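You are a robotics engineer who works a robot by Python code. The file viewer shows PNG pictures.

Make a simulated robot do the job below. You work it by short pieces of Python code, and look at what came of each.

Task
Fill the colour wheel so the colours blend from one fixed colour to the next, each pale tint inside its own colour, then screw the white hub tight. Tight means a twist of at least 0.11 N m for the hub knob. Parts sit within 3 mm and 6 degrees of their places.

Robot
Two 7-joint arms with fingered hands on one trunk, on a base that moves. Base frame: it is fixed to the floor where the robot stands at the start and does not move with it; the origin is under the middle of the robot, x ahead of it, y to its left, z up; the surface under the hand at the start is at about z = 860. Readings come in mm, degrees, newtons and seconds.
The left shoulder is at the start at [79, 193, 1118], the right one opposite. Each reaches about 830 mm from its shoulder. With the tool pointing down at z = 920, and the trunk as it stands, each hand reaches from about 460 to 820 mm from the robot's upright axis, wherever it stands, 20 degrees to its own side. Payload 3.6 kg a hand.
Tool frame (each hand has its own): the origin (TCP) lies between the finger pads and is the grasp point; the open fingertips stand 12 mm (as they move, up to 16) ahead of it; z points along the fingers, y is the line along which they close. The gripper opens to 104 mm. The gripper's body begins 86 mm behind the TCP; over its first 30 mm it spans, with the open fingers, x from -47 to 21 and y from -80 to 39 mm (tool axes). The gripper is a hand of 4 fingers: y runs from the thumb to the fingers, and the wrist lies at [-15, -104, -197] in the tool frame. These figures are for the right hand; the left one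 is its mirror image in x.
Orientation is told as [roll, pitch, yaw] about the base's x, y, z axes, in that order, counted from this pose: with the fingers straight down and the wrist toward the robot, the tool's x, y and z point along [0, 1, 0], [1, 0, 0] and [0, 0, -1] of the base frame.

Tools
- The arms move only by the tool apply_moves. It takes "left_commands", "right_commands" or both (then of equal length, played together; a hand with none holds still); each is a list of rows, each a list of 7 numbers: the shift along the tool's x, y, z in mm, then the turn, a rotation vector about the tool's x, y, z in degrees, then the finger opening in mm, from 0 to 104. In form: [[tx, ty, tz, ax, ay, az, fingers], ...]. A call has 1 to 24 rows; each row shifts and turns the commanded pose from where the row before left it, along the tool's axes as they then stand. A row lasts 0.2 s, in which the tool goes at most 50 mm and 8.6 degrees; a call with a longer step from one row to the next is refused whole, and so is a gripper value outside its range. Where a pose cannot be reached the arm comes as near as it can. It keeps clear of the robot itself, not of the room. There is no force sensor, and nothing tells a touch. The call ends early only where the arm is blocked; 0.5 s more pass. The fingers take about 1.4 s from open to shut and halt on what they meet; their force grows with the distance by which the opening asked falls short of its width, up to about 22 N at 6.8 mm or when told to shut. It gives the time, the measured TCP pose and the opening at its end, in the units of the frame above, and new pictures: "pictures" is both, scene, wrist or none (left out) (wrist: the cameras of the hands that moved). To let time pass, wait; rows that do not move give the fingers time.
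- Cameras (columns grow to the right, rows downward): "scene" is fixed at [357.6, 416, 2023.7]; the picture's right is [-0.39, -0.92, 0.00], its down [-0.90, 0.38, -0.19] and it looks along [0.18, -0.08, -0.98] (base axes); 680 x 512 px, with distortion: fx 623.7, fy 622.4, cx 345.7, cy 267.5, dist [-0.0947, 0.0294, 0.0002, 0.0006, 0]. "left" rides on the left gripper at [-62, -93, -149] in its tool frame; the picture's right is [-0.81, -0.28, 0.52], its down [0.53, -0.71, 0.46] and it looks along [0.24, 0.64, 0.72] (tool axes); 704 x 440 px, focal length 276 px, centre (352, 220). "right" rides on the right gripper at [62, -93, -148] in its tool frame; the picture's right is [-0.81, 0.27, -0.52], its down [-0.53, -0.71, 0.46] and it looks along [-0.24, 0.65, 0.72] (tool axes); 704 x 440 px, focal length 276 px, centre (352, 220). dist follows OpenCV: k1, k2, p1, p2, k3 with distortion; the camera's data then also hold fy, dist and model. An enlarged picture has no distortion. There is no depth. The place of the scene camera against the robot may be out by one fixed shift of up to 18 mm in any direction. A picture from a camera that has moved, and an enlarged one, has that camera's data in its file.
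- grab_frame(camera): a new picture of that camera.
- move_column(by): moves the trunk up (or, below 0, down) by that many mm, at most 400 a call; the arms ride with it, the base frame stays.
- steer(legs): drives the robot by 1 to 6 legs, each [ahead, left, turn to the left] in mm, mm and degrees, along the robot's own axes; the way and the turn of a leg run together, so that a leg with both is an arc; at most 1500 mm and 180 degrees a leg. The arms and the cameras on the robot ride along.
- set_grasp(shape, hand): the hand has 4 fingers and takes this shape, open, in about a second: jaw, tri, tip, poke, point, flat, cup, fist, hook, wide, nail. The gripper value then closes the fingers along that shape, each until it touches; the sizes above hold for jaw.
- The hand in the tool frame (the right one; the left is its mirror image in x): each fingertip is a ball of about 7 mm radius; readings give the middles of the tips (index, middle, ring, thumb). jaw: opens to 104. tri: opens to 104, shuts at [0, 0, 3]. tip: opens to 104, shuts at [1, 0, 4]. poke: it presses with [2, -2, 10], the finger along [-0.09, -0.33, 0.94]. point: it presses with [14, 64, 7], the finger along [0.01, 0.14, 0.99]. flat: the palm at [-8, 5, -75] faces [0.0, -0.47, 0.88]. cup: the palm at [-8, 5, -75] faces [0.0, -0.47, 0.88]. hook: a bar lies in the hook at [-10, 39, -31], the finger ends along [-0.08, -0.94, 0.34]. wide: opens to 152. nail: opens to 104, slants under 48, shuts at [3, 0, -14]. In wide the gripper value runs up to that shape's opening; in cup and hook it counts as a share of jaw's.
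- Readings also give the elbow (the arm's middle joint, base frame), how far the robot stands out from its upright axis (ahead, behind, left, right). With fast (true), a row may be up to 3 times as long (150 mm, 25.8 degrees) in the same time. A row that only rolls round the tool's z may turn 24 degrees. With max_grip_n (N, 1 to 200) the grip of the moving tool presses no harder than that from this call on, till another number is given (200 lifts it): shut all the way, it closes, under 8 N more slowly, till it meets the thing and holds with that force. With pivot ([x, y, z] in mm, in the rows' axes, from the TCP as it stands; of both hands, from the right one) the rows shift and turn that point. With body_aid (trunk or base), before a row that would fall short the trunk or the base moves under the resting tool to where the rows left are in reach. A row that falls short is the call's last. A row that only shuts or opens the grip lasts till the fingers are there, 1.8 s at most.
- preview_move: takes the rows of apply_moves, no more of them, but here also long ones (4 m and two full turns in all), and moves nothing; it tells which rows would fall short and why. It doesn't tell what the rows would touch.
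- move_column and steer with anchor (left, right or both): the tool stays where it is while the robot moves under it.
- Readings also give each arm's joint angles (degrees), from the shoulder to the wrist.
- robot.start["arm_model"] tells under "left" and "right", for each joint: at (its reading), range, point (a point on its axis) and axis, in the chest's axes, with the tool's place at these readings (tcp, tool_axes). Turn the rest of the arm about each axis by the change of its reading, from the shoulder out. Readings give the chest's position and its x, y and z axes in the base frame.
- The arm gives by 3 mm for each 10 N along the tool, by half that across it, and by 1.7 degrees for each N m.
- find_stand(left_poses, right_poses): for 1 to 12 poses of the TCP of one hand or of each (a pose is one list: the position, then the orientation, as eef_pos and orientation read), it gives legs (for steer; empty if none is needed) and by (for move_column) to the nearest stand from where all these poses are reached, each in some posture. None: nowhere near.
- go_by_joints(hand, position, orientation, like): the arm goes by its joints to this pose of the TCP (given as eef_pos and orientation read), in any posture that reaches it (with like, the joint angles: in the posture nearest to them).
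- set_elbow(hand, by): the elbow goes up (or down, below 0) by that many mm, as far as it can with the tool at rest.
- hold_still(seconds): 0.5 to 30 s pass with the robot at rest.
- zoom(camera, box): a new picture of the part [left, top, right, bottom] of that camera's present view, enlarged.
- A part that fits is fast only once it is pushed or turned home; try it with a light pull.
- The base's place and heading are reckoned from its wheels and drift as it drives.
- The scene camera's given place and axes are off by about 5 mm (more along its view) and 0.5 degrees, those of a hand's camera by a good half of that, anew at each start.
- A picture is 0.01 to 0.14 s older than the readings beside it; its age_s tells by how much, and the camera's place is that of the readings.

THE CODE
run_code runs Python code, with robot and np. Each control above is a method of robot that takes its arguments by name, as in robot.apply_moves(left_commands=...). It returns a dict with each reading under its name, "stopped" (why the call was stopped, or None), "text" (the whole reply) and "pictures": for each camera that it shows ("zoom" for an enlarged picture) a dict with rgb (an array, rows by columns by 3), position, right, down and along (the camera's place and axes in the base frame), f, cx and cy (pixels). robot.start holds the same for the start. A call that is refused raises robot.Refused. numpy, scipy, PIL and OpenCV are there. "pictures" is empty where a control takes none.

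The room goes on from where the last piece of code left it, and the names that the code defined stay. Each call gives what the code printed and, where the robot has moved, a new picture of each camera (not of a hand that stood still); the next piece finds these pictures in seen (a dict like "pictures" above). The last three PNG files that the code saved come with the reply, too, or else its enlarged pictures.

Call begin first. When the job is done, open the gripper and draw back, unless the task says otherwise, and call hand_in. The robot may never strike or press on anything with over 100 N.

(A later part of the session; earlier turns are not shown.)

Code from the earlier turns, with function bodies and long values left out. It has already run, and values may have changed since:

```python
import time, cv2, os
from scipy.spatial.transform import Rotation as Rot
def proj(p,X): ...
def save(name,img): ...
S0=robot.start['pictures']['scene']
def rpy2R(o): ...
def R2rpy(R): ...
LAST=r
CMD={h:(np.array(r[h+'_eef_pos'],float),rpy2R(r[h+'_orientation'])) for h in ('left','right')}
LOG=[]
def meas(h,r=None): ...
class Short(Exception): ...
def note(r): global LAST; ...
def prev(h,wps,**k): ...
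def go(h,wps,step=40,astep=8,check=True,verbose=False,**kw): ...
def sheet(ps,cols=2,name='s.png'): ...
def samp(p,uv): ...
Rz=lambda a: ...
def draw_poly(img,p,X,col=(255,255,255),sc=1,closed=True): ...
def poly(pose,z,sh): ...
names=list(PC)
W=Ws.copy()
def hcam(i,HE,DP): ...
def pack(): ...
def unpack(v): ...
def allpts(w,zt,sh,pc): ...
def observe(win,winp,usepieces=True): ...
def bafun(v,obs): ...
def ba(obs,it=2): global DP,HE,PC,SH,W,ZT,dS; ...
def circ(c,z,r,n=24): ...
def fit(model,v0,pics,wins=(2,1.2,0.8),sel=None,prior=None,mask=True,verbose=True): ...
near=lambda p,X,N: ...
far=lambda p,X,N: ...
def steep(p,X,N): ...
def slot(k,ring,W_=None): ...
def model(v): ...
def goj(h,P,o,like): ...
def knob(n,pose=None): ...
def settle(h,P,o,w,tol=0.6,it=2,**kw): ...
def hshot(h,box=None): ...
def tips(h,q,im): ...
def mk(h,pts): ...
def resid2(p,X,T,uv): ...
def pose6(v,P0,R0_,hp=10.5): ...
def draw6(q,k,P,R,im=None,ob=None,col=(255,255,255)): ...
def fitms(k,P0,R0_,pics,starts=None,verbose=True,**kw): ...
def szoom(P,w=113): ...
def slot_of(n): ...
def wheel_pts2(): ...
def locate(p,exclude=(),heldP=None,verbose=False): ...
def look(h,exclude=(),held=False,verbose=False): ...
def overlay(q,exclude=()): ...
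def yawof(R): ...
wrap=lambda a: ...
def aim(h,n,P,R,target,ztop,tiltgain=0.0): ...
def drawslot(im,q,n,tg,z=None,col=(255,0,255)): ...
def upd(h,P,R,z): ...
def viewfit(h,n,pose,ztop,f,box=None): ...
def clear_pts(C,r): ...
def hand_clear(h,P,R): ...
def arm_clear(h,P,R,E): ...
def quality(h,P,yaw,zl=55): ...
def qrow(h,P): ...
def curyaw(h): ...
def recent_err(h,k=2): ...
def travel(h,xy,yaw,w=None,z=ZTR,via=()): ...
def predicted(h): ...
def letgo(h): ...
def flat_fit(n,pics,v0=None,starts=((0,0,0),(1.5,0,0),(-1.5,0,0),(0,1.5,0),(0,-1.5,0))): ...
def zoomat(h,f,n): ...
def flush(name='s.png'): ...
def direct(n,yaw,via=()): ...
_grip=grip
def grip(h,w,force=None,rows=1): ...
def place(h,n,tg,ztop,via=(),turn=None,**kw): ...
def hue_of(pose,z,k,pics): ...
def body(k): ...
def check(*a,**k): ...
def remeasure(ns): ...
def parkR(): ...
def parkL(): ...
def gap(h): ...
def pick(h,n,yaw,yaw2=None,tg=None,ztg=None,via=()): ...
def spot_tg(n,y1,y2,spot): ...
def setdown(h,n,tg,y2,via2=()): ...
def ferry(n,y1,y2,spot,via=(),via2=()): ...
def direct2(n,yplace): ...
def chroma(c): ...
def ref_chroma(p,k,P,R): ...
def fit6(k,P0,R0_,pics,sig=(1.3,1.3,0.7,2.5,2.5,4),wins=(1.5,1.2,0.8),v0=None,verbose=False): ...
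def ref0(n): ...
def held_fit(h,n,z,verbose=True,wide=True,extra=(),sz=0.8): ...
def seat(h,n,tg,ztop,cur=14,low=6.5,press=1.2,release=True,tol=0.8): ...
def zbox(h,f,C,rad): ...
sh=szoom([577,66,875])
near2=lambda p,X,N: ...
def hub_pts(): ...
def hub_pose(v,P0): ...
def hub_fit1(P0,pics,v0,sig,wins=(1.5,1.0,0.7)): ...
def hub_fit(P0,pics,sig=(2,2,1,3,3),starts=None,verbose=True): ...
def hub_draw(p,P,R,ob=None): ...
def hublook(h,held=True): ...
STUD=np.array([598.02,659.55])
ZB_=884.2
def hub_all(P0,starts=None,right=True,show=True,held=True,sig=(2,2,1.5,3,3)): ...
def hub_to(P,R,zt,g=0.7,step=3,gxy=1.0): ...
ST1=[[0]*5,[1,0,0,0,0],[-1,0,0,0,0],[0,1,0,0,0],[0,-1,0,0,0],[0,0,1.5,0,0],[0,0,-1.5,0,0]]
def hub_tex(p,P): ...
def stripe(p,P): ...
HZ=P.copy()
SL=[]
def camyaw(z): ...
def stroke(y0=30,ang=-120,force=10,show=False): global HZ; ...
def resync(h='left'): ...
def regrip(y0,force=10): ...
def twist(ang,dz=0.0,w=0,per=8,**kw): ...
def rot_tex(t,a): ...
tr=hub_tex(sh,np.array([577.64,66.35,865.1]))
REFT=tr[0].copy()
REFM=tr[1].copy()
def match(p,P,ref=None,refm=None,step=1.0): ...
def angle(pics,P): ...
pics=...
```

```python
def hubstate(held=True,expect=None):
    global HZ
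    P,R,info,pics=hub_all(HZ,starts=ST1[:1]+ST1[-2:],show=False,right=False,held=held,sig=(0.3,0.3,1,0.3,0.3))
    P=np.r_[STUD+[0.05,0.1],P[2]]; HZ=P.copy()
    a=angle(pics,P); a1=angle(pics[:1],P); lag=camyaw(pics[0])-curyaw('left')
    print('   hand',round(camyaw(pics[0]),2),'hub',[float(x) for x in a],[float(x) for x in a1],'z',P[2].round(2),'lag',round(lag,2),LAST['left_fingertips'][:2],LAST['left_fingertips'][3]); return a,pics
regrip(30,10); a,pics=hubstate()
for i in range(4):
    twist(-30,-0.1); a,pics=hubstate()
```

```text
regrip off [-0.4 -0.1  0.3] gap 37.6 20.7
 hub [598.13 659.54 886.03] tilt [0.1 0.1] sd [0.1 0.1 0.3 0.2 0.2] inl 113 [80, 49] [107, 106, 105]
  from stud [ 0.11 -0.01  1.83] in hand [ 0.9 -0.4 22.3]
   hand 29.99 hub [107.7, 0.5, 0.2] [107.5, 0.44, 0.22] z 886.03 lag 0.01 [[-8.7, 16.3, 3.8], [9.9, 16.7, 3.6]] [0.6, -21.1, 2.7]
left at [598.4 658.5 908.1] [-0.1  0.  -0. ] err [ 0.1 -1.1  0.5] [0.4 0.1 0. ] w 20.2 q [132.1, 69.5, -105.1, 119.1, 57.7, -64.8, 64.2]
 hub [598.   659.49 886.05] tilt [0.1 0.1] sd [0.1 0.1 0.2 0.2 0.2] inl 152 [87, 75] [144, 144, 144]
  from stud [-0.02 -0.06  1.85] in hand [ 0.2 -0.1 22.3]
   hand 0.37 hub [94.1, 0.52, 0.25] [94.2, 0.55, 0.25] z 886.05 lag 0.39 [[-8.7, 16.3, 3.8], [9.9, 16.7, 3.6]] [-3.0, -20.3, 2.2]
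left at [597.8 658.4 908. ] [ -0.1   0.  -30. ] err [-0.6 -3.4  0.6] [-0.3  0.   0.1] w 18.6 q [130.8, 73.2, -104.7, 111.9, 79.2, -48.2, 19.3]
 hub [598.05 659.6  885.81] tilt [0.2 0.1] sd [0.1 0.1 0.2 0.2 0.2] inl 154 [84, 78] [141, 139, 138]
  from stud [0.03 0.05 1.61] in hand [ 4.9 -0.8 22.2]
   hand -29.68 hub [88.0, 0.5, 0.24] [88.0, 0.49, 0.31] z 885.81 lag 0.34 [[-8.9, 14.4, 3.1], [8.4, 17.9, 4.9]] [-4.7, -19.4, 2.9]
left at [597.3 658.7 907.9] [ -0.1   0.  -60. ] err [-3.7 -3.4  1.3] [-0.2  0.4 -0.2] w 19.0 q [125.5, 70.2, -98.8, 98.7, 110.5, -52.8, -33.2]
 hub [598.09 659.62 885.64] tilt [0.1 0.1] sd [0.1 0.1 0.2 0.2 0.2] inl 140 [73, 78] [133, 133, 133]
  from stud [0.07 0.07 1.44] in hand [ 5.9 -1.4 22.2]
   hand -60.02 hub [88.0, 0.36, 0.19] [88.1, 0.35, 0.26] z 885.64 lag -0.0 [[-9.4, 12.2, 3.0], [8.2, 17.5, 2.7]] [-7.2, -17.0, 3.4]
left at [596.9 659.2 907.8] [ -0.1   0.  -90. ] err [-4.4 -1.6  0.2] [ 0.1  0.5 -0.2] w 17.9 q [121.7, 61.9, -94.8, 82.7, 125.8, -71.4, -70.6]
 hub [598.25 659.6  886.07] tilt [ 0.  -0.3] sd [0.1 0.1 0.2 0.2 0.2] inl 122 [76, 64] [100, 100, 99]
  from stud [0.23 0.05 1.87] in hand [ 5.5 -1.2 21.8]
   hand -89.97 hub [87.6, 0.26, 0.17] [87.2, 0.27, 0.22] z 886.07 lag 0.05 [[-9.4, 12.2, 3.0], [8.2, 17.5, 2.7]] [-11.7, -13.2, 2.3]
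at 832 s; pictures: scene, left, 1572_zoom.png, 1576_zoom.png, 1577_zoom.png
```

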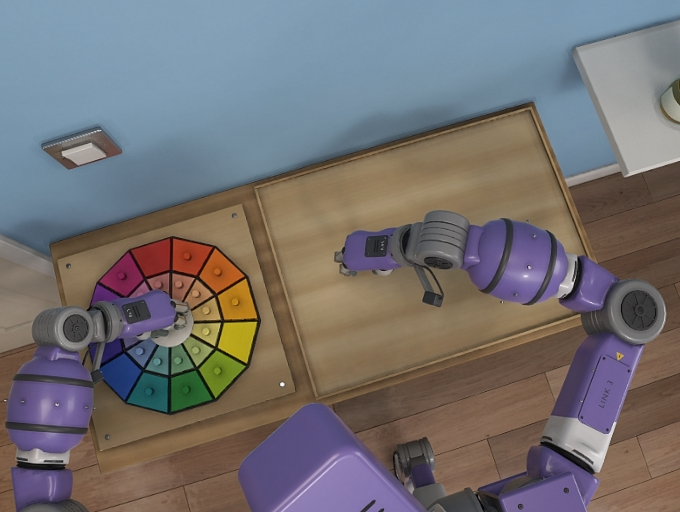

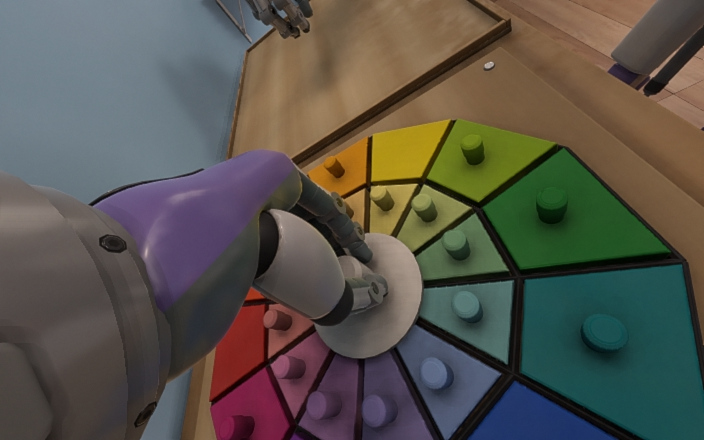

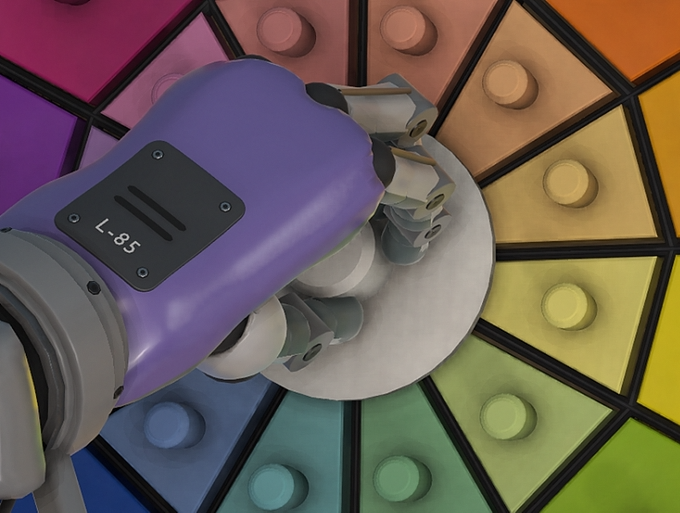

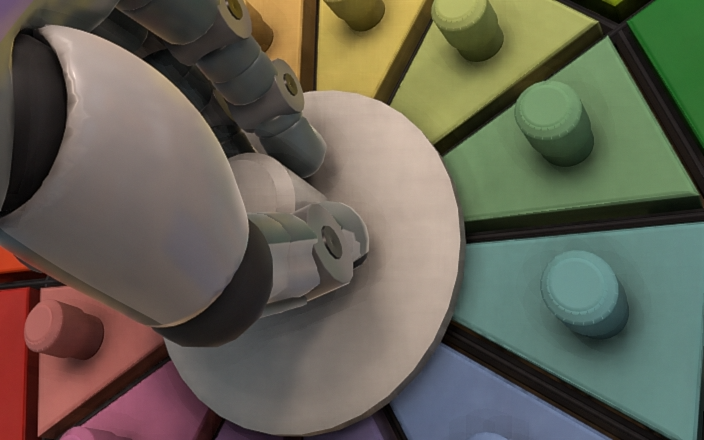

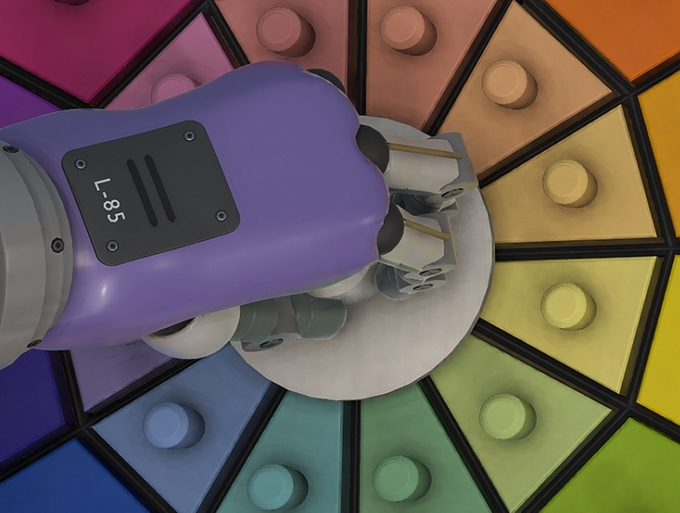

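```python
HZ[2]=885.8
regrip(10,18); a,pics=hubstate()
for i in range(4):
    twist(-8,0,per=4); a,pics=hubstate()
```

```text
regrip off [-0.6 -0.9  0.6] gap 38.0 21.8
 hub [598.   659.49 886.15] tilt [0.1 0.1] sd [0.1 0.1 0.2 0.2 0.2] inl 141 [83, 64] [133, 133, 133]
  from stud [-0.02 -0.06  1.95] in hand [ 1.1  0.7 22.6]
   hand 10.01 hub [88.4, 0.51, 0.2] [88.4, 0.49, 0.21] z 886.15 lag 0.01 [[-9.0, 17.2, 2.1], [7.5, 18.3, 4.4]] [-0.1, -20.3, 2.7]
left at [598.2 658.7 908.3] [0. 0. 2.] err [-0.3  0.7  1.4] [ 0.1 -0.3 -0.1] w 20.9 q [131.2, 69.4, -105.2, 119.6, 55.9, -65.3, 67.2]
 hub [597.97 659.49 886.12] tilt [0.2 0.2] sd [0.1 0.1 0.2 0.2 0.2] inl 152 [86, 74] [142, 142, 142]
  from stud [-0.05 -0.06  1.92] in hand [ 0.3  0.8 22.6]
   hand 2.14 hub [88.4, 0.5, 0.21] [88.4, 0.51, 0.23] z 886.12 lag 0.14 [[-8.6, 17.8, 3.9], [9.2, 17.9, 3.3]] [-3.2, -18.8, 3.1]
left at [598.  658.7 908.3] [ 0.  0. -6.] err [-0.2  1.   1.4] [ 0.1 -0.4  0.3] w 20.4 q [131.0, 71.2, -104.8, 118.7, 59.1, -60.4, 57.4]
 hub [598.01 659.51 886.01] tilt [0.1 0.1] sd [0.1 0.1 0.2 0.2 0.2] inl 160 [86, 84] [150, 150, 150]
  from stud [-0.01 -0.04  1.81] in hand [ 0.   0.9 22.7]
   hand -5.39 hub [88.4, 0.48, 0.21] [88.4, 0.49, 0.22] z 886.01 lag 0.61 [[-8.6, 17.8, 3.9], [9.6, 17.0, 4.0]] [-4.1, -19.0, 2.4]
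left at [597.9 658.7 908.3] [  0.   0. -14.] err [-0.5 -1.7  0.9] [ 0.1 -0.2  0.3] w 20.4 q [130.7, 72.3, -104.4, 117.0, 64.1, -55.5, 45.9]
 hub [597.99 659.55 885.89] tilt [0.2 0.1] sd [0.1 0.1 0.2 0.2 0.2] inl 156 [90, 78] [147, 147, 147]
  from stud [-0.03  0.    1.69] in hand [ 2.4  0.3 22.9]
   hand -13.61 hub [88.5, 0.52, 0.21] [88.4, 0.52, 0.22] z 885.89 lag 0.39 [[-9.2, 15.0, 2.7], [10.5, 18.7, 4.1]] [-4.1, -19.0, 2.4]
left at [597.8 658.7 908.3] [  0.   0. -22.] err [-2.2 -3.2  1.3] [ 0.1 -0.1  0.4] w 20.8 q [130.3, 73.0, -104.0, 115.0, 70.4, -51.6, 33.7]
 hub [598.03 659.58 885.89] tilt [0.2 0.1] sd [0.1 0.1 0.2 0.2 0.2] inl 156 [91, 72] [143, 143, 143]
  from stud [0.01 0.03 1.69] in hand [ 5.   0.2 22.7]
   hand -21.5 hub [87.9, 0.45, 0.24] [88.0, 0.5, 0.22] z 885.89 lag 0.5 [[-9.1, 13.4, 3.1], [8.7, 17.7, 3.8]] [-3.4, -18.4, 3.7]
at 844 s; pictures: scene, left, 1608_zoom.png, 1612_zoom.png, 1613_zoom.png
```

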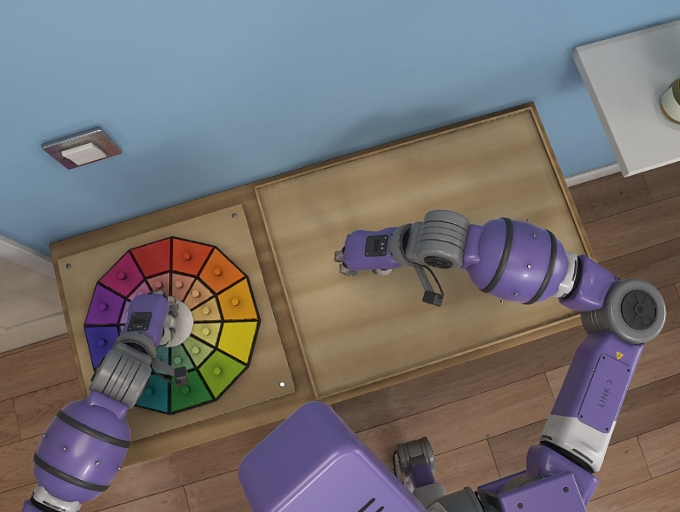

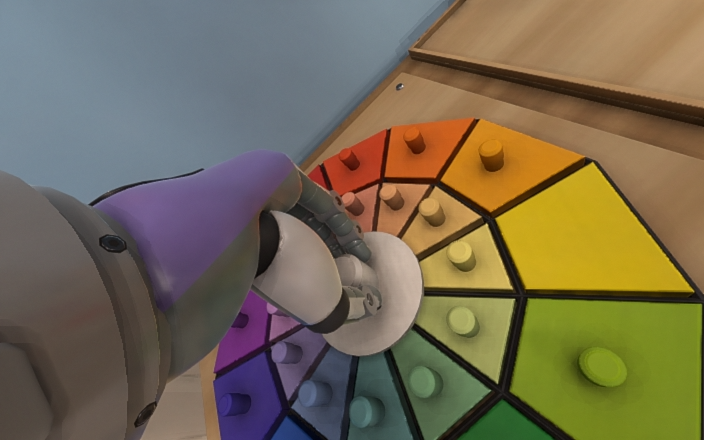

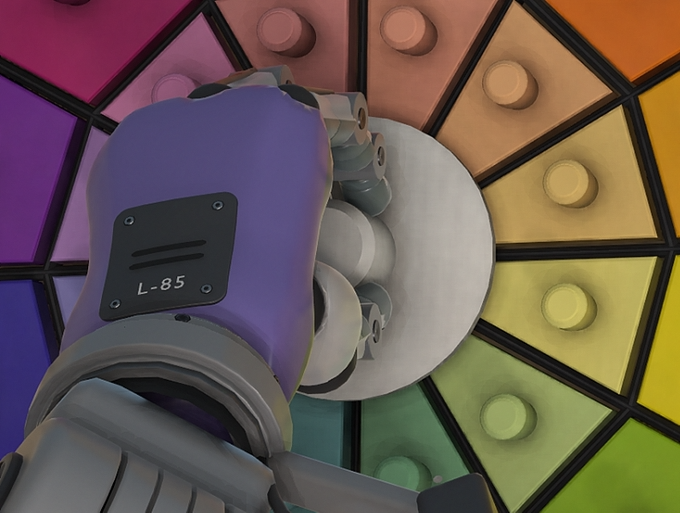

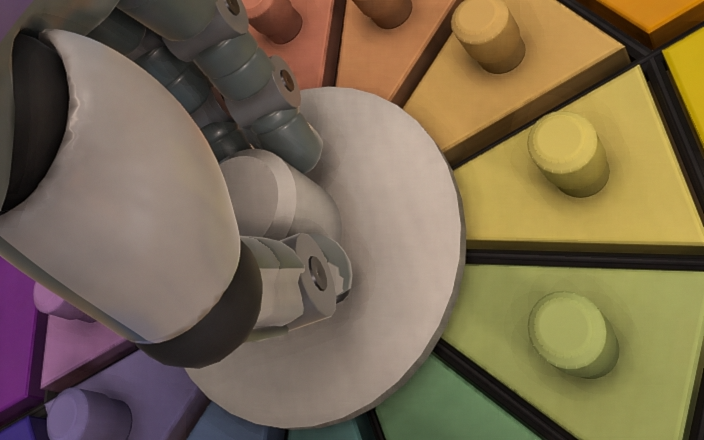

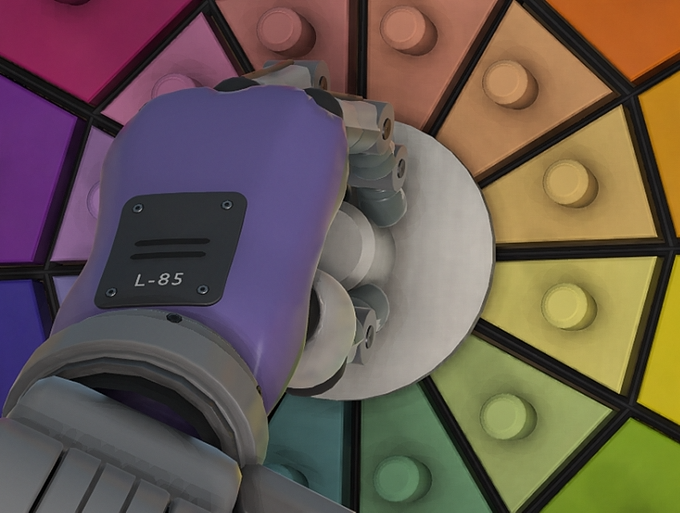

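```python
f,z=hublook('left'); A0=z['tcp']; 
_grip('left',46); f,z=hublook('left',False); A1=z['tcp']
print('spring-back in tool axes',(A0[1].T@(A1[0]-A0[0])).round(2),'yaw',round(R2rpy(A1[1])[2]-R2rpy(A0[1])[2],2),'cmd-off',(A1[0]-CMD['left'][0]).round(1))
regrip(20,200); a,pics=hubstate()
for i in range(4):
    twist(-12,0,per=4); a,pics=hubstate()
f,z=hublook('left'); A0=z['tcp']; 
_grip('left',46); f,z=hublook('left',False); A1=z['tcp']
print('spring-back in tool axes',(A0[1].T@(A1[0]-A0[0])).round(2),'yaw',round(R2rpy(A1[1])[2]-R2rpy(A0[1])[2],2),'cmd-off',(A1[0]-CMD['left'][0]).round(1))
a,pics=hubstate(False)
```

```text
spring-back in tool axes [ 3.94 -0.13 -0.28] yaw -0.26 cmd-off [-0.5  0.1  0.5]
 regrip off [ 0.3 -0.4  0.7] gap 35.4 19.0
 hub [598.02 659.47 886.11] tilt [0.1 0.1] sd [0.1 0.1 0.3 0.2 0.2] inl 122 [78, 53] [116, 114, 114]
  from stud [-0.   -0.08  1.91] in hand [ 0.6 -0.3 21.6]
   hand 19.91 hub [88.3, 0.48, 0.24] [88.3, 0.45, 0.24] z 886.11 lag 0.13 [[-9.9, 15.2, 5.5], [9.0, 16.8, 3.9]] [0.2, -19.4, 3.1]
left at [598.  659.  907.8] [ 0.1 -0.1  7.8] err [1.7 1.1 0.1] [ 0.2 -0.   0.4] w 19.0 q [129.0, 67.4, -104.0, 119.4, 53.5, -69.9, 74.6]
 hub [597.97 659.47 886.16] tilt [0.2 0.1] sd [0.1 0.1 0.2 0.2 0.2] inl 139 [86, 62] [131, 131, 131]
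  from stud [-0.05 -0.08  1.96] in hand [-0.2 -0.6 21.5]
   hand 8.5 hub [88.4, 0.47, 0.22] [88.3, 0.48, 0.25] z 886.16 lag 0.72 [[-9.6, 15.1, 4.0], [9.2, 16.2, 2.4]] [-4.1, -19.7, 3.1]
left at [597.9 659.  907.8] [ 0.1 -0.1 -4.2] err [1.7 0.7 0.2] [0.1 0.  0.5] w 18.2 q [128.7, 70.4, -103.4, 118.3, 57.6, -61.6, 59.7]
 hub [597.98 659.52 886.08] tilt [0.1 0.1] sd [0.1 0.1 0.2 0.2 0.2] inl 158 [85, 84] [148, 148, 148]
  from stud [-0.04 -0.03  1.88] in hand [ 0.1 -0.5 21.5]
   hand -3.61 hub [88.2, 0.48, 0.22] [88.3, 0.48, 0.24] z 886.08 lag 0.61 [[-9.6, 15.1, 4.0], [10.2, 15.5, 3.0]] [-5.5, -20.0, 3.1]
left at [597.8 659.1 907.8] [  0.1  -0.1 -16.2] err [-0.2 -3.9 -0. ] [-0.2  0.1  0.6] w 17.7 q [128.2, 72.4, -102.8, 116.0, 65.2, -54.0, 42.8]
 hub [598.02 659.57 885.93] tilt [0.2 0.1] sd [0.1 0.1 0.2 0.2 0.2] inl 149 [83, 75] [140, 140, 140]
  from stud [-0.    0.02  1.73] in hand [ 4.  -0.7 22. ]
   hand -15.23 hub [88.0, 0.49, 0.19] [87.8, 0.48, 0.21] z 885.93 lag 0.99 [[-10.3, 11.8, 4.4], [9.9, 17.2, 4.2]] [-3.4, -19.2, 2.0]
left at [597.7 659.1 907.8] [  0.1  -0.1 -28.2] err [-1.8 -6.8 -0.7] [-0.   0.1  0.1] w 17.7 q [127.2, 72.8, -103.0, 112.4, 75.5, -48.2, 23.2]
clock: 853.6
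left_eef_pos: [595.9, 652.3, 907.1]
left_orientation: [0.0, 0.0, -28.1]
left_width: 17.7
left_shape: tri
left_fingertips: [[-9.1, 10.7, 3.1], [9.1, 18.5, 4.2], [24.7, -4.4, -66.2], [-4.1, -16.8, 1.6]]
left_joint angles: [127.2, 72.8, -103.0, 112.4, 75.5, -48.2, 23.2]
left_elbow: [289.3, 899.8, 1143.2]
right_eef_pos: [537.8, 298.5, 950.1]
right_orientation: [0.1, -0.2, 60.0]
right_width: 23.4
right_shape: tri
right_fingertips: [[9.2, 18.9, 3.8], [-9.0, 19.0, 3.5], [-24.4, -6.7, -54.6], [-0.2, -19.6, 3.1]]
right_joint angles: [114.7, 50.5, -79.7, 108.1, 94.4, -59.9, -9.9]
right_elbow: [300.5, -6.3, 1116.2]
left joints allow a turn about the tool's z of: [180.0, -170.0]
trunk travel left (down, up): [-361.0, 175.0]
robot x, y, heading: [44.8, 437.5, -6.1]
stands out: [584.0, 269.0, 550.0, 485.0]
chest position: [105.2, 432.5, 1143.3]
chest axes: [[0.856, -0.0879, -0.5095], [0.1028, 0.9947, 0.0011], [0.5067, -0.0533, 0.8605]]
Traceback (most recent call last):
  File "code76", line 7, in <module>
    twist(-12,0,per=4); a,pics=hubstate()
    ~~~~~^^^^^^^^^^^^^
  File "code72", line 24, in twist
    return go('left',wps,astep=8.5,check=False,verbose=True,**kw)
  File "code10", line 44, in go
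    print(r['text']); CMD[h]=(Pm,Rm); raise Short(str(r['stopped']))
                                      ^^^^^^^^^^^^^^^^^^^^^^^^^^^^^^
Short: None
at 854 s; pictures: scene, left, 1640_zoom.png, 1644_zoom.png, 1645_zoom.png
```

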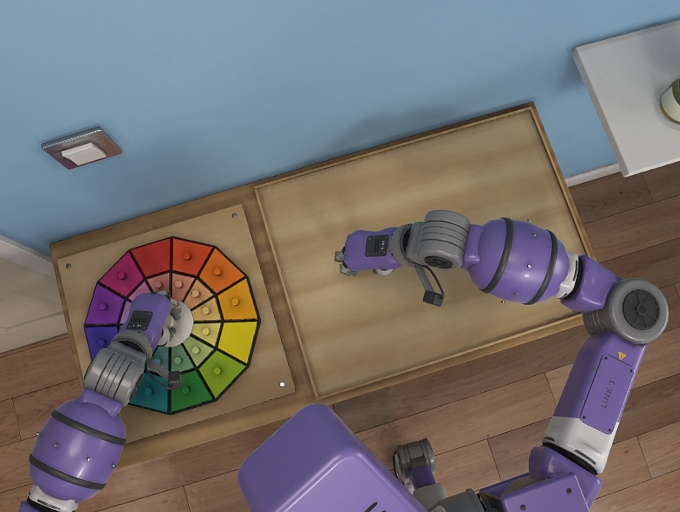

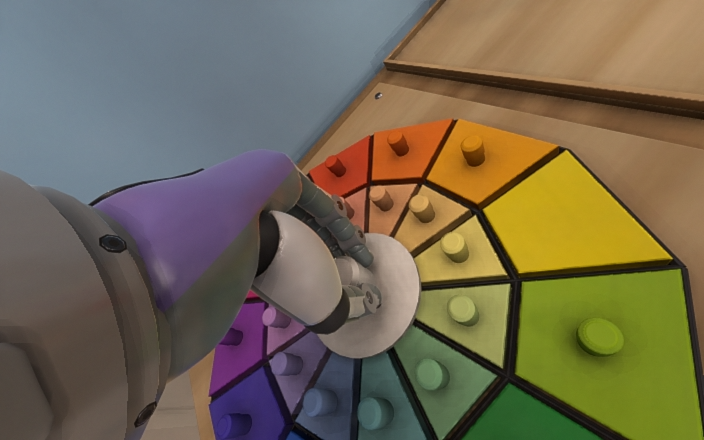

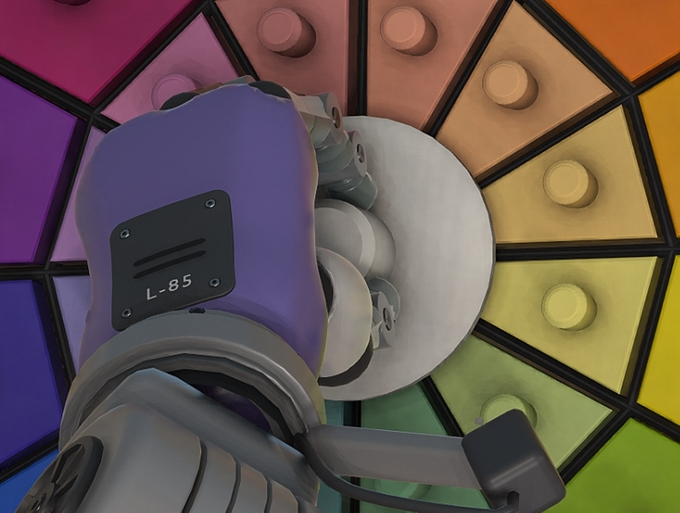

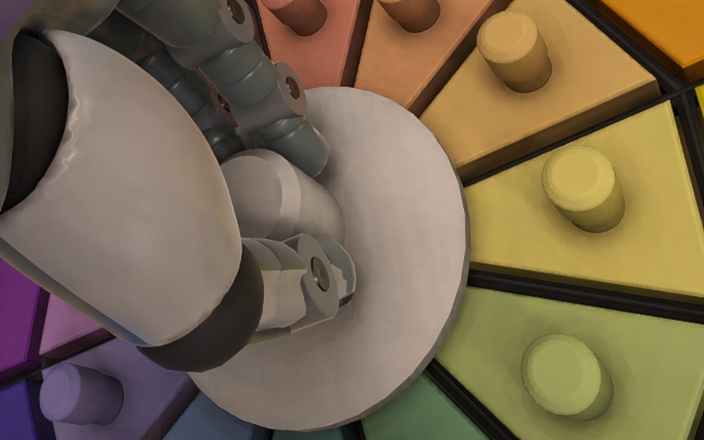

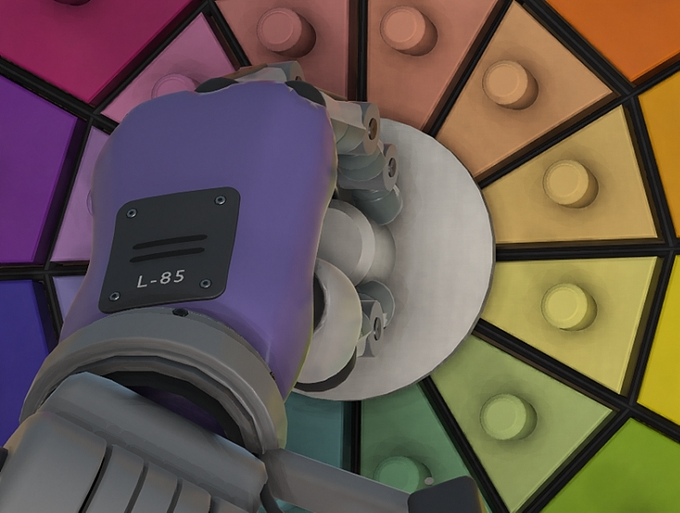

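```python
CMD['left']=(LOG[-1][1].copy(),rpy2R(LOG[-1][2]))
_grip('left',48); resync(); print(CMD['left'][0],LAST['left_fingertips'])
a,pics=hubstate(False)
Pc,Rc=CMD['left']; go('left',[(Pc+[0,0,25],R2rpy(Rc),48,10),(Pc+[0,0,55],R2rpy(Rc),48,15)],check=False)
go('left',travel('left',[560,850],-40,w=24,z=975))
f,_=look('left'); z=zbox('left',f,np.r_[STUD,890],70); s=szoom(np.r_[STUD,890])
P,R,info=hub_fit(HZ,[z,s],starts=ST1); print(P-np.r_[STUD,ZB_],angle([s],P))
sheet([z['rgb'],hub_draw(z,P,R,info['ob'][0][2])]); save('s2.png',s['rgb'])
```

```text
[598.083 659.096 908.306] [[-8.6, 31.4, 3.6], [9.0, 31.2, 2.8], [25.5, -6.3, -55.7], [-0.5, -32.6, 2.8]]
 hub [598.02 659.58 885.92] tilt [0.2 0.1] sd [0.1 0.  0.2 0.2 0.2] inl 171 [94, 86] [158, 158, 157]
  from stud [-0.    0.03  1.72] in hand [ 0.3 -0.  22.4]
   hand -28.02 hub [88.2, 0.55, 0.21] [88.3, 0.55, 0.21] z 885.92 lag 0.09 [[-8.6, 31.4, 3.6], [9.0, 31.2, 2.8]] [-0.5, -32.6, 2.8]
 hub [598.17 659.69 885.54] tilt [ 0.1 -0.1] sd [0.  0.  0.1 0.1 0.1] inl 246 [128, 126] [228, 228, 228, 228]
[0.149 0.138 1.342] (np.float64(88.2), 0.52, 0.17)
at 858 s; pictures: scene, left, s.png, s2.png
```

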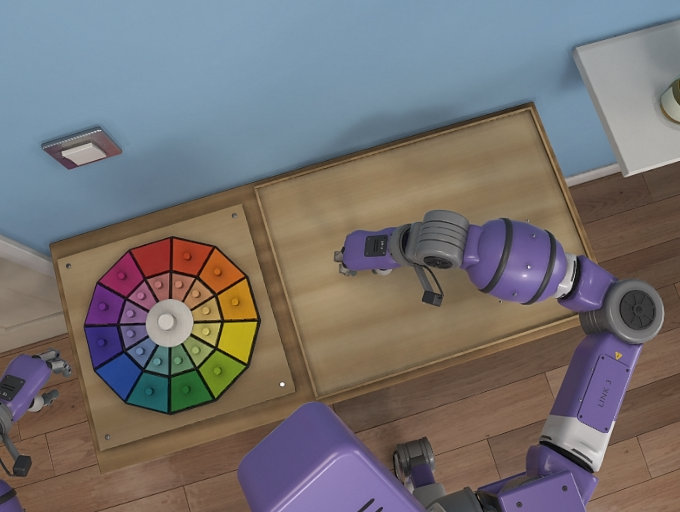

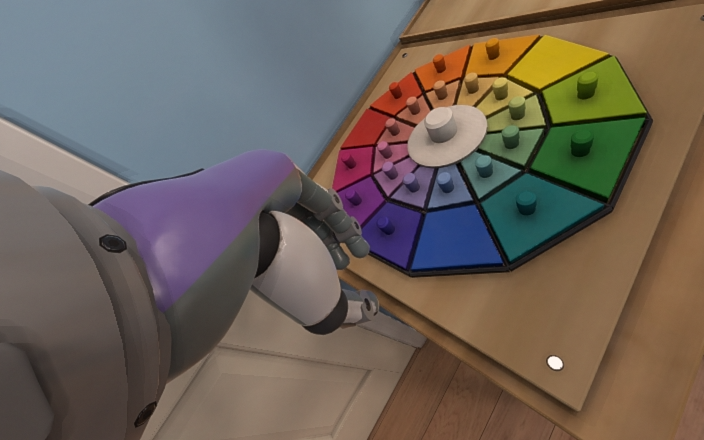

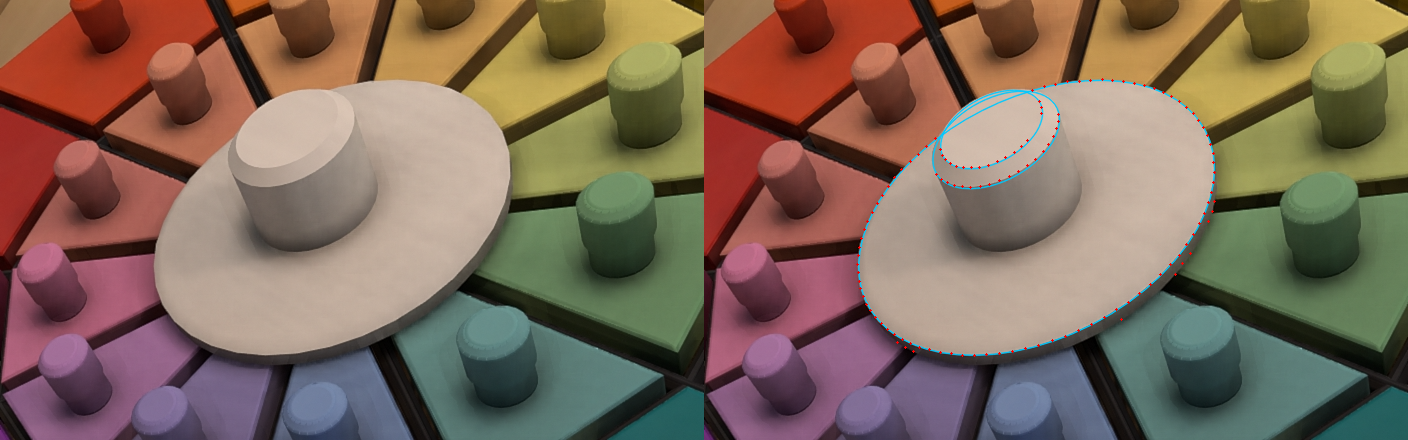

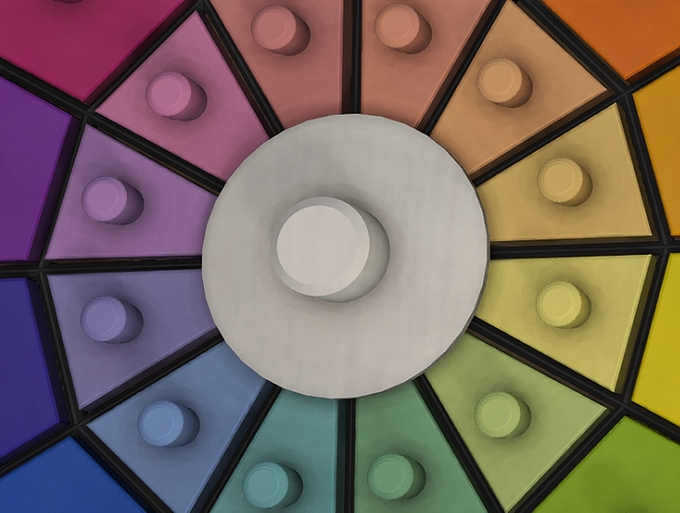

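```python
d=z['position'][:2]-STUD; a0=np.degrees(np.arctan2(d[1],d[0]))
zs=np.arange(881,891,0.1); angs=np.radians(a0+np.arange(-50,51,1.0))
X=np.stack([np.broadcast_to(P[0]+44*np.cos(angs),(len(zs),len(angs))),np.broadcast_to(P[1]+44*np.sin(angs),(len(zs),len(angs))),np.broadcast_to(zs[:,None],(len(zs),len(angs)))],-1)
I=samp(z,proj(z,X)); sat=np.linalg.norm(chroma(I)-np.median(chroma(I[60:66]).reshape(-1,3),0),axis=2)
for i in range(0,len(zs),4): print(round(zs[i],1),round(float(np.median(I[i].mean(1)))),round(float(np.median(sat[i])),3),end=' | ')
print()
save('s.png',cv2.resize(np.clip(I[::-1]*1.4,0,255).astype(np.uint8),(1010,400)))
go('left',travel('left',[560,850],-40,w=24,z=1010)); 
check(names,show=False)
```

```text
881.0 95 0.09 | 881.4 92 0.089 | 881.8 87 0.089 | 882.2 82 0.088 | 882.6 77 0.088 | 883.0 72 0.086 | 883.4 63 0.087 | 883.8 53 0.086 | 884.2 48 0.079 | 884.6 46 0.052 | 885.0 56 0.026 | 885.4 57 0.014 | 885.8 59 0.013 | 886.2 61 0.012 | 886.6 63 0.013 | 887.0 65 0.013 | 887.4 66 0.013 | 887.8 67 0.013 | 888.2 64 0.024 | 888.6 103 0.018 | 889.0 166 0.012 | 889.4 166 0.017 | 889.8 162 0.019 | 890.2 164 0.019 | 890.6 165 0.019 | 
CHECK indigo off [ 0.1  0.5 -0.2] yaw 0.2 tilt [ 0.4 -0.1] inl 130 / 133 2
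CHECK yorange off [ 0.3 -0.4 -0.7] yaw 0.3 tilt [-0.1 -0.5] inl 126 / 131 2
CHECK teal off [-0.1  0.7 -0.1] yaw 0.0 tilt [ 0.2 -0.3] inl 137 / 143 2
CHECK rorange off [-0.5 -0.2 -0.5] yaw 0.2 tilt [ 1.  -0.7] inl 110 / 116 2
CHECK magenta off [-0.3 -0.4 -0.8] yaw 0.1 tilt [-0.2 -0.2] inl 125 / 128 2
CHECK violet off [ 0.3  0.  -0.4] yaw -0.4 tilt [ 0.2 -0.2] inl 106 / 114 2
CHECK orange off [ 0.2 -0.6 -1.1] yaw 0.1 tilt [-0.1 -0. ] inl 120 / 123 2
CHECK green off [ 0.6 -0.6 -0.3] yaw 0.1 tilt [-0.2  0.2] inl 131 / 135 2
CHECK ygreen off [-0.3 -0.6 -0.4] yaw 0.1 tilt [-0.2 -0.1] inl 126 / 132 2
CHECK t_ygreen off [-0.3  0.2  0.2] yaw 0.5 tilt [ 1.2 -2.6] inl 107 / 108 2
CHECK t_blue off [ 0.6 -0.5  0.3] yaw 0.5 tilt [ 0.9 -1.3] inl 104 / 109 2
CHECK t_green off [ 0.5 -0.5 -0.1] yaw 0.2 tilt [ 0.7 -1. ] inl 107 / 114 2
CHECK t_violet off [ 0.1  0.4 -0.4] yaw -0.6 tilt [ 0.1 -0.1] inl 106 / 111 2
CHECK t_rorange off [-0.6 -0.1 -0. ] yaw 0.7 tilt [ 1.9 -2.1] inl 98 / 102 2
CHECK t_yorange off [ 0.6  0.1 -0.4] yaw 0.2 tilt [-0.8 -0.7] inl 98 / 101 2
CHECK t_indigo off [ 0.4 -0.6 -0.3] yaw 0.1 tilt [-0.2 -0.3] inl 102 / 109 2
CHECK t_yellow off [ 0.2  0.5 -0.6] yaw -0.2 tilt [-0.4 -0.1] inl 98 / 104 2
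CHECK t_teal off [-0.3  0.3 -0.3] yaw -0.3 tilt [ 0.3 -0.6] inl 115 / 121 2
CHECK t_orange off [ 0.2  0.6 -0.7] yaw 0.7 tilt [-0.4 -0.4] inl 94 / 101 2
CHECK t_red off [ 0.7  0.4 -0. ] yaw 0.7 tilt [ 2.3 -2.5] inl 97 / 102 2
CHECK t_magenta off [-0.5  0.4 -0.6] yaw 0.0 tilt [-0.3 -0.2] inl 97 / 104 2
at 859 s; pictures: scene, left, s.png
```

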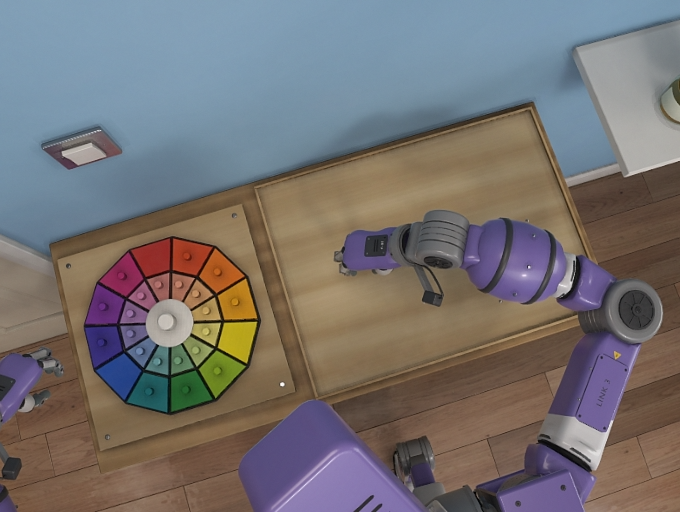

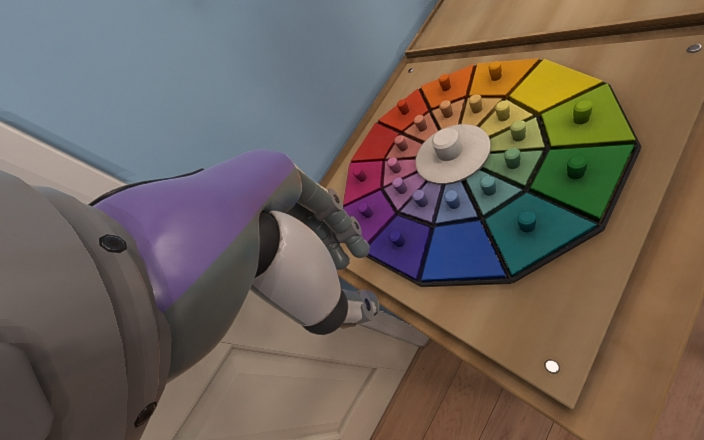

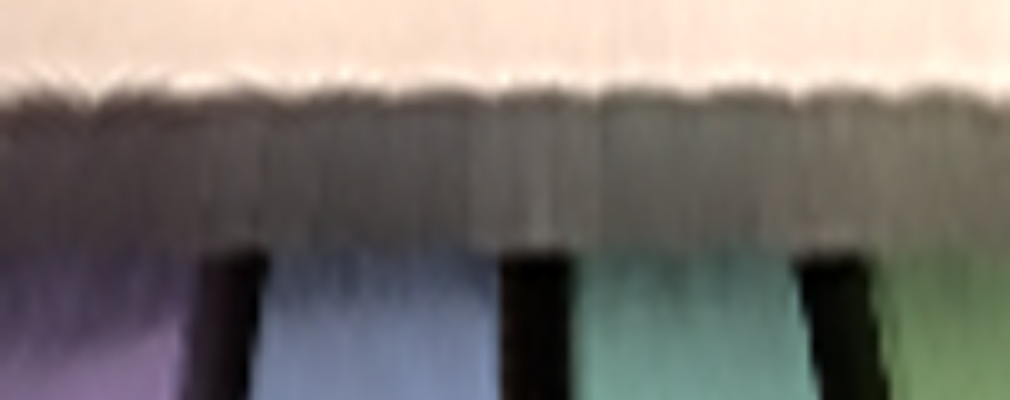

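```python
go('left',[([480,880,1050],[0,0,-15],100)],verbose=True)
Pc,Rc=CMD['right']; go('right',[([Pc[0],Pc[1],1000],R2rpy(Rc),24),([440,90,1040],[0,0,10],100)],verbose=True)
note(robot.hold_still(seconds=2))
s=szoom(np.r_[STUD,890]); print(angle([s],np.r_[STUD+0.1,885.6]))
save('s.png',szoom([W[0],W[1],884],260)['rgb'])
g=robot.grab_frame(camera='scene')['pictures']['scene']['rgb']
sheet([S0['rgb'],g],name='s2.png')
```

```text
left at [ 480.  880. 1050.] [  0.   0. -15.] err [0.1 0.  2.2] [ 0.  -0.2  0. ] w 100.3 q [130.1, 104.3, -71.5, 106.8, 99.4, -79.0, -5.1]
right at [ 440.   90. 1040.] [ 0.  0. 10.] err [-2.1 -0.1 -0.5] [0.4 0.3 0.1] w 96.4 q [124.7, 89.4, -67.5, 127.1, 91.4, -76.1, 23.8]
(np.float64(88.2), 0.53, 0.16)
at 865 s; pictures: scene, right, left, s.png, s2.png
```

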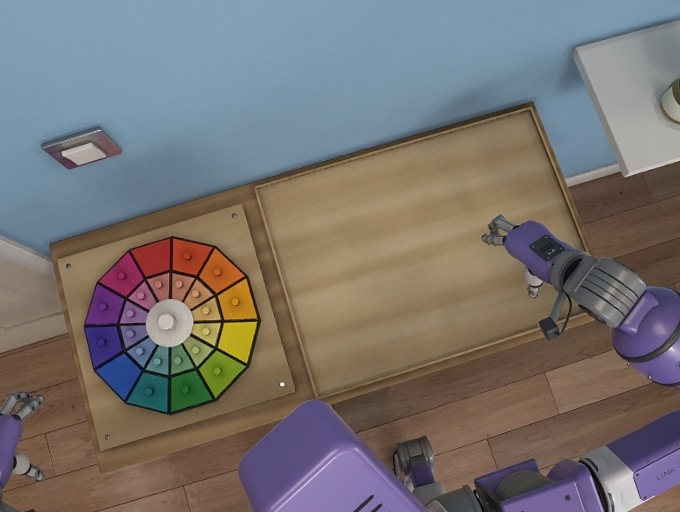

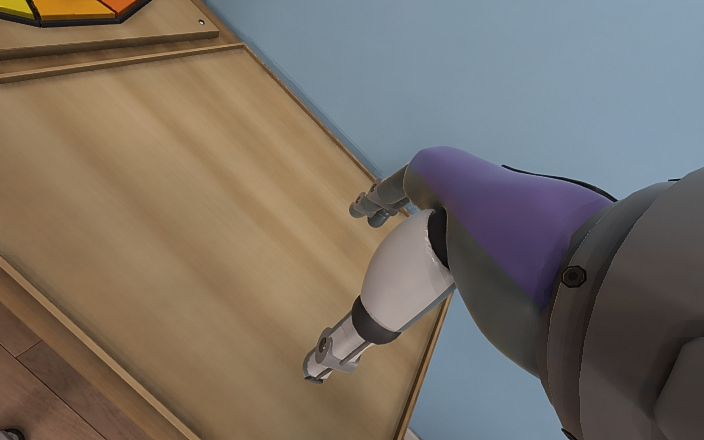

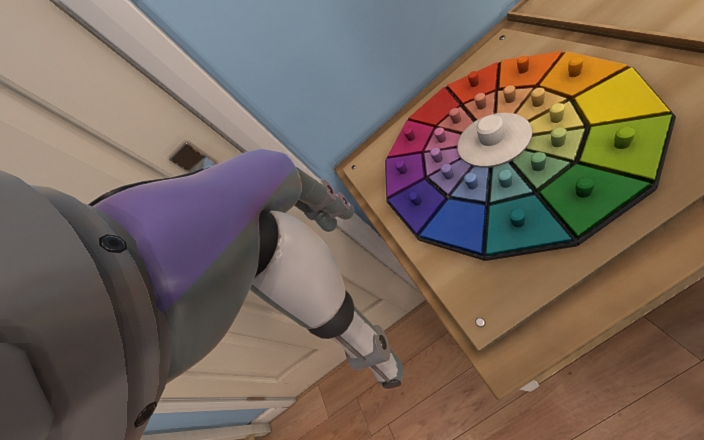

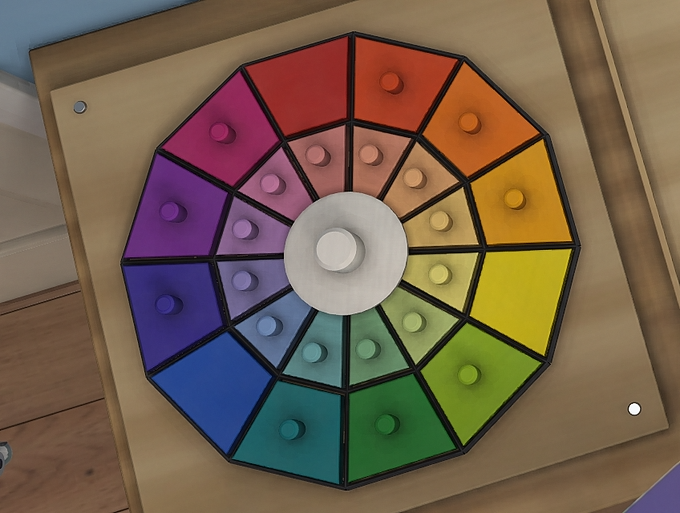

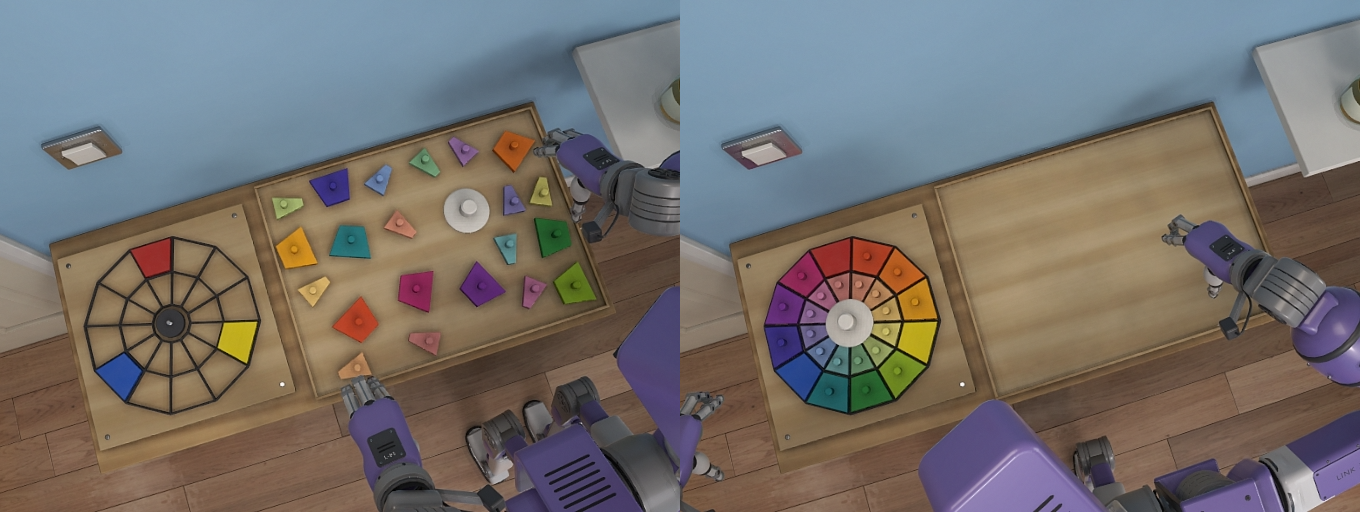

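Request:
hand_in()

```text
Handed in.
```

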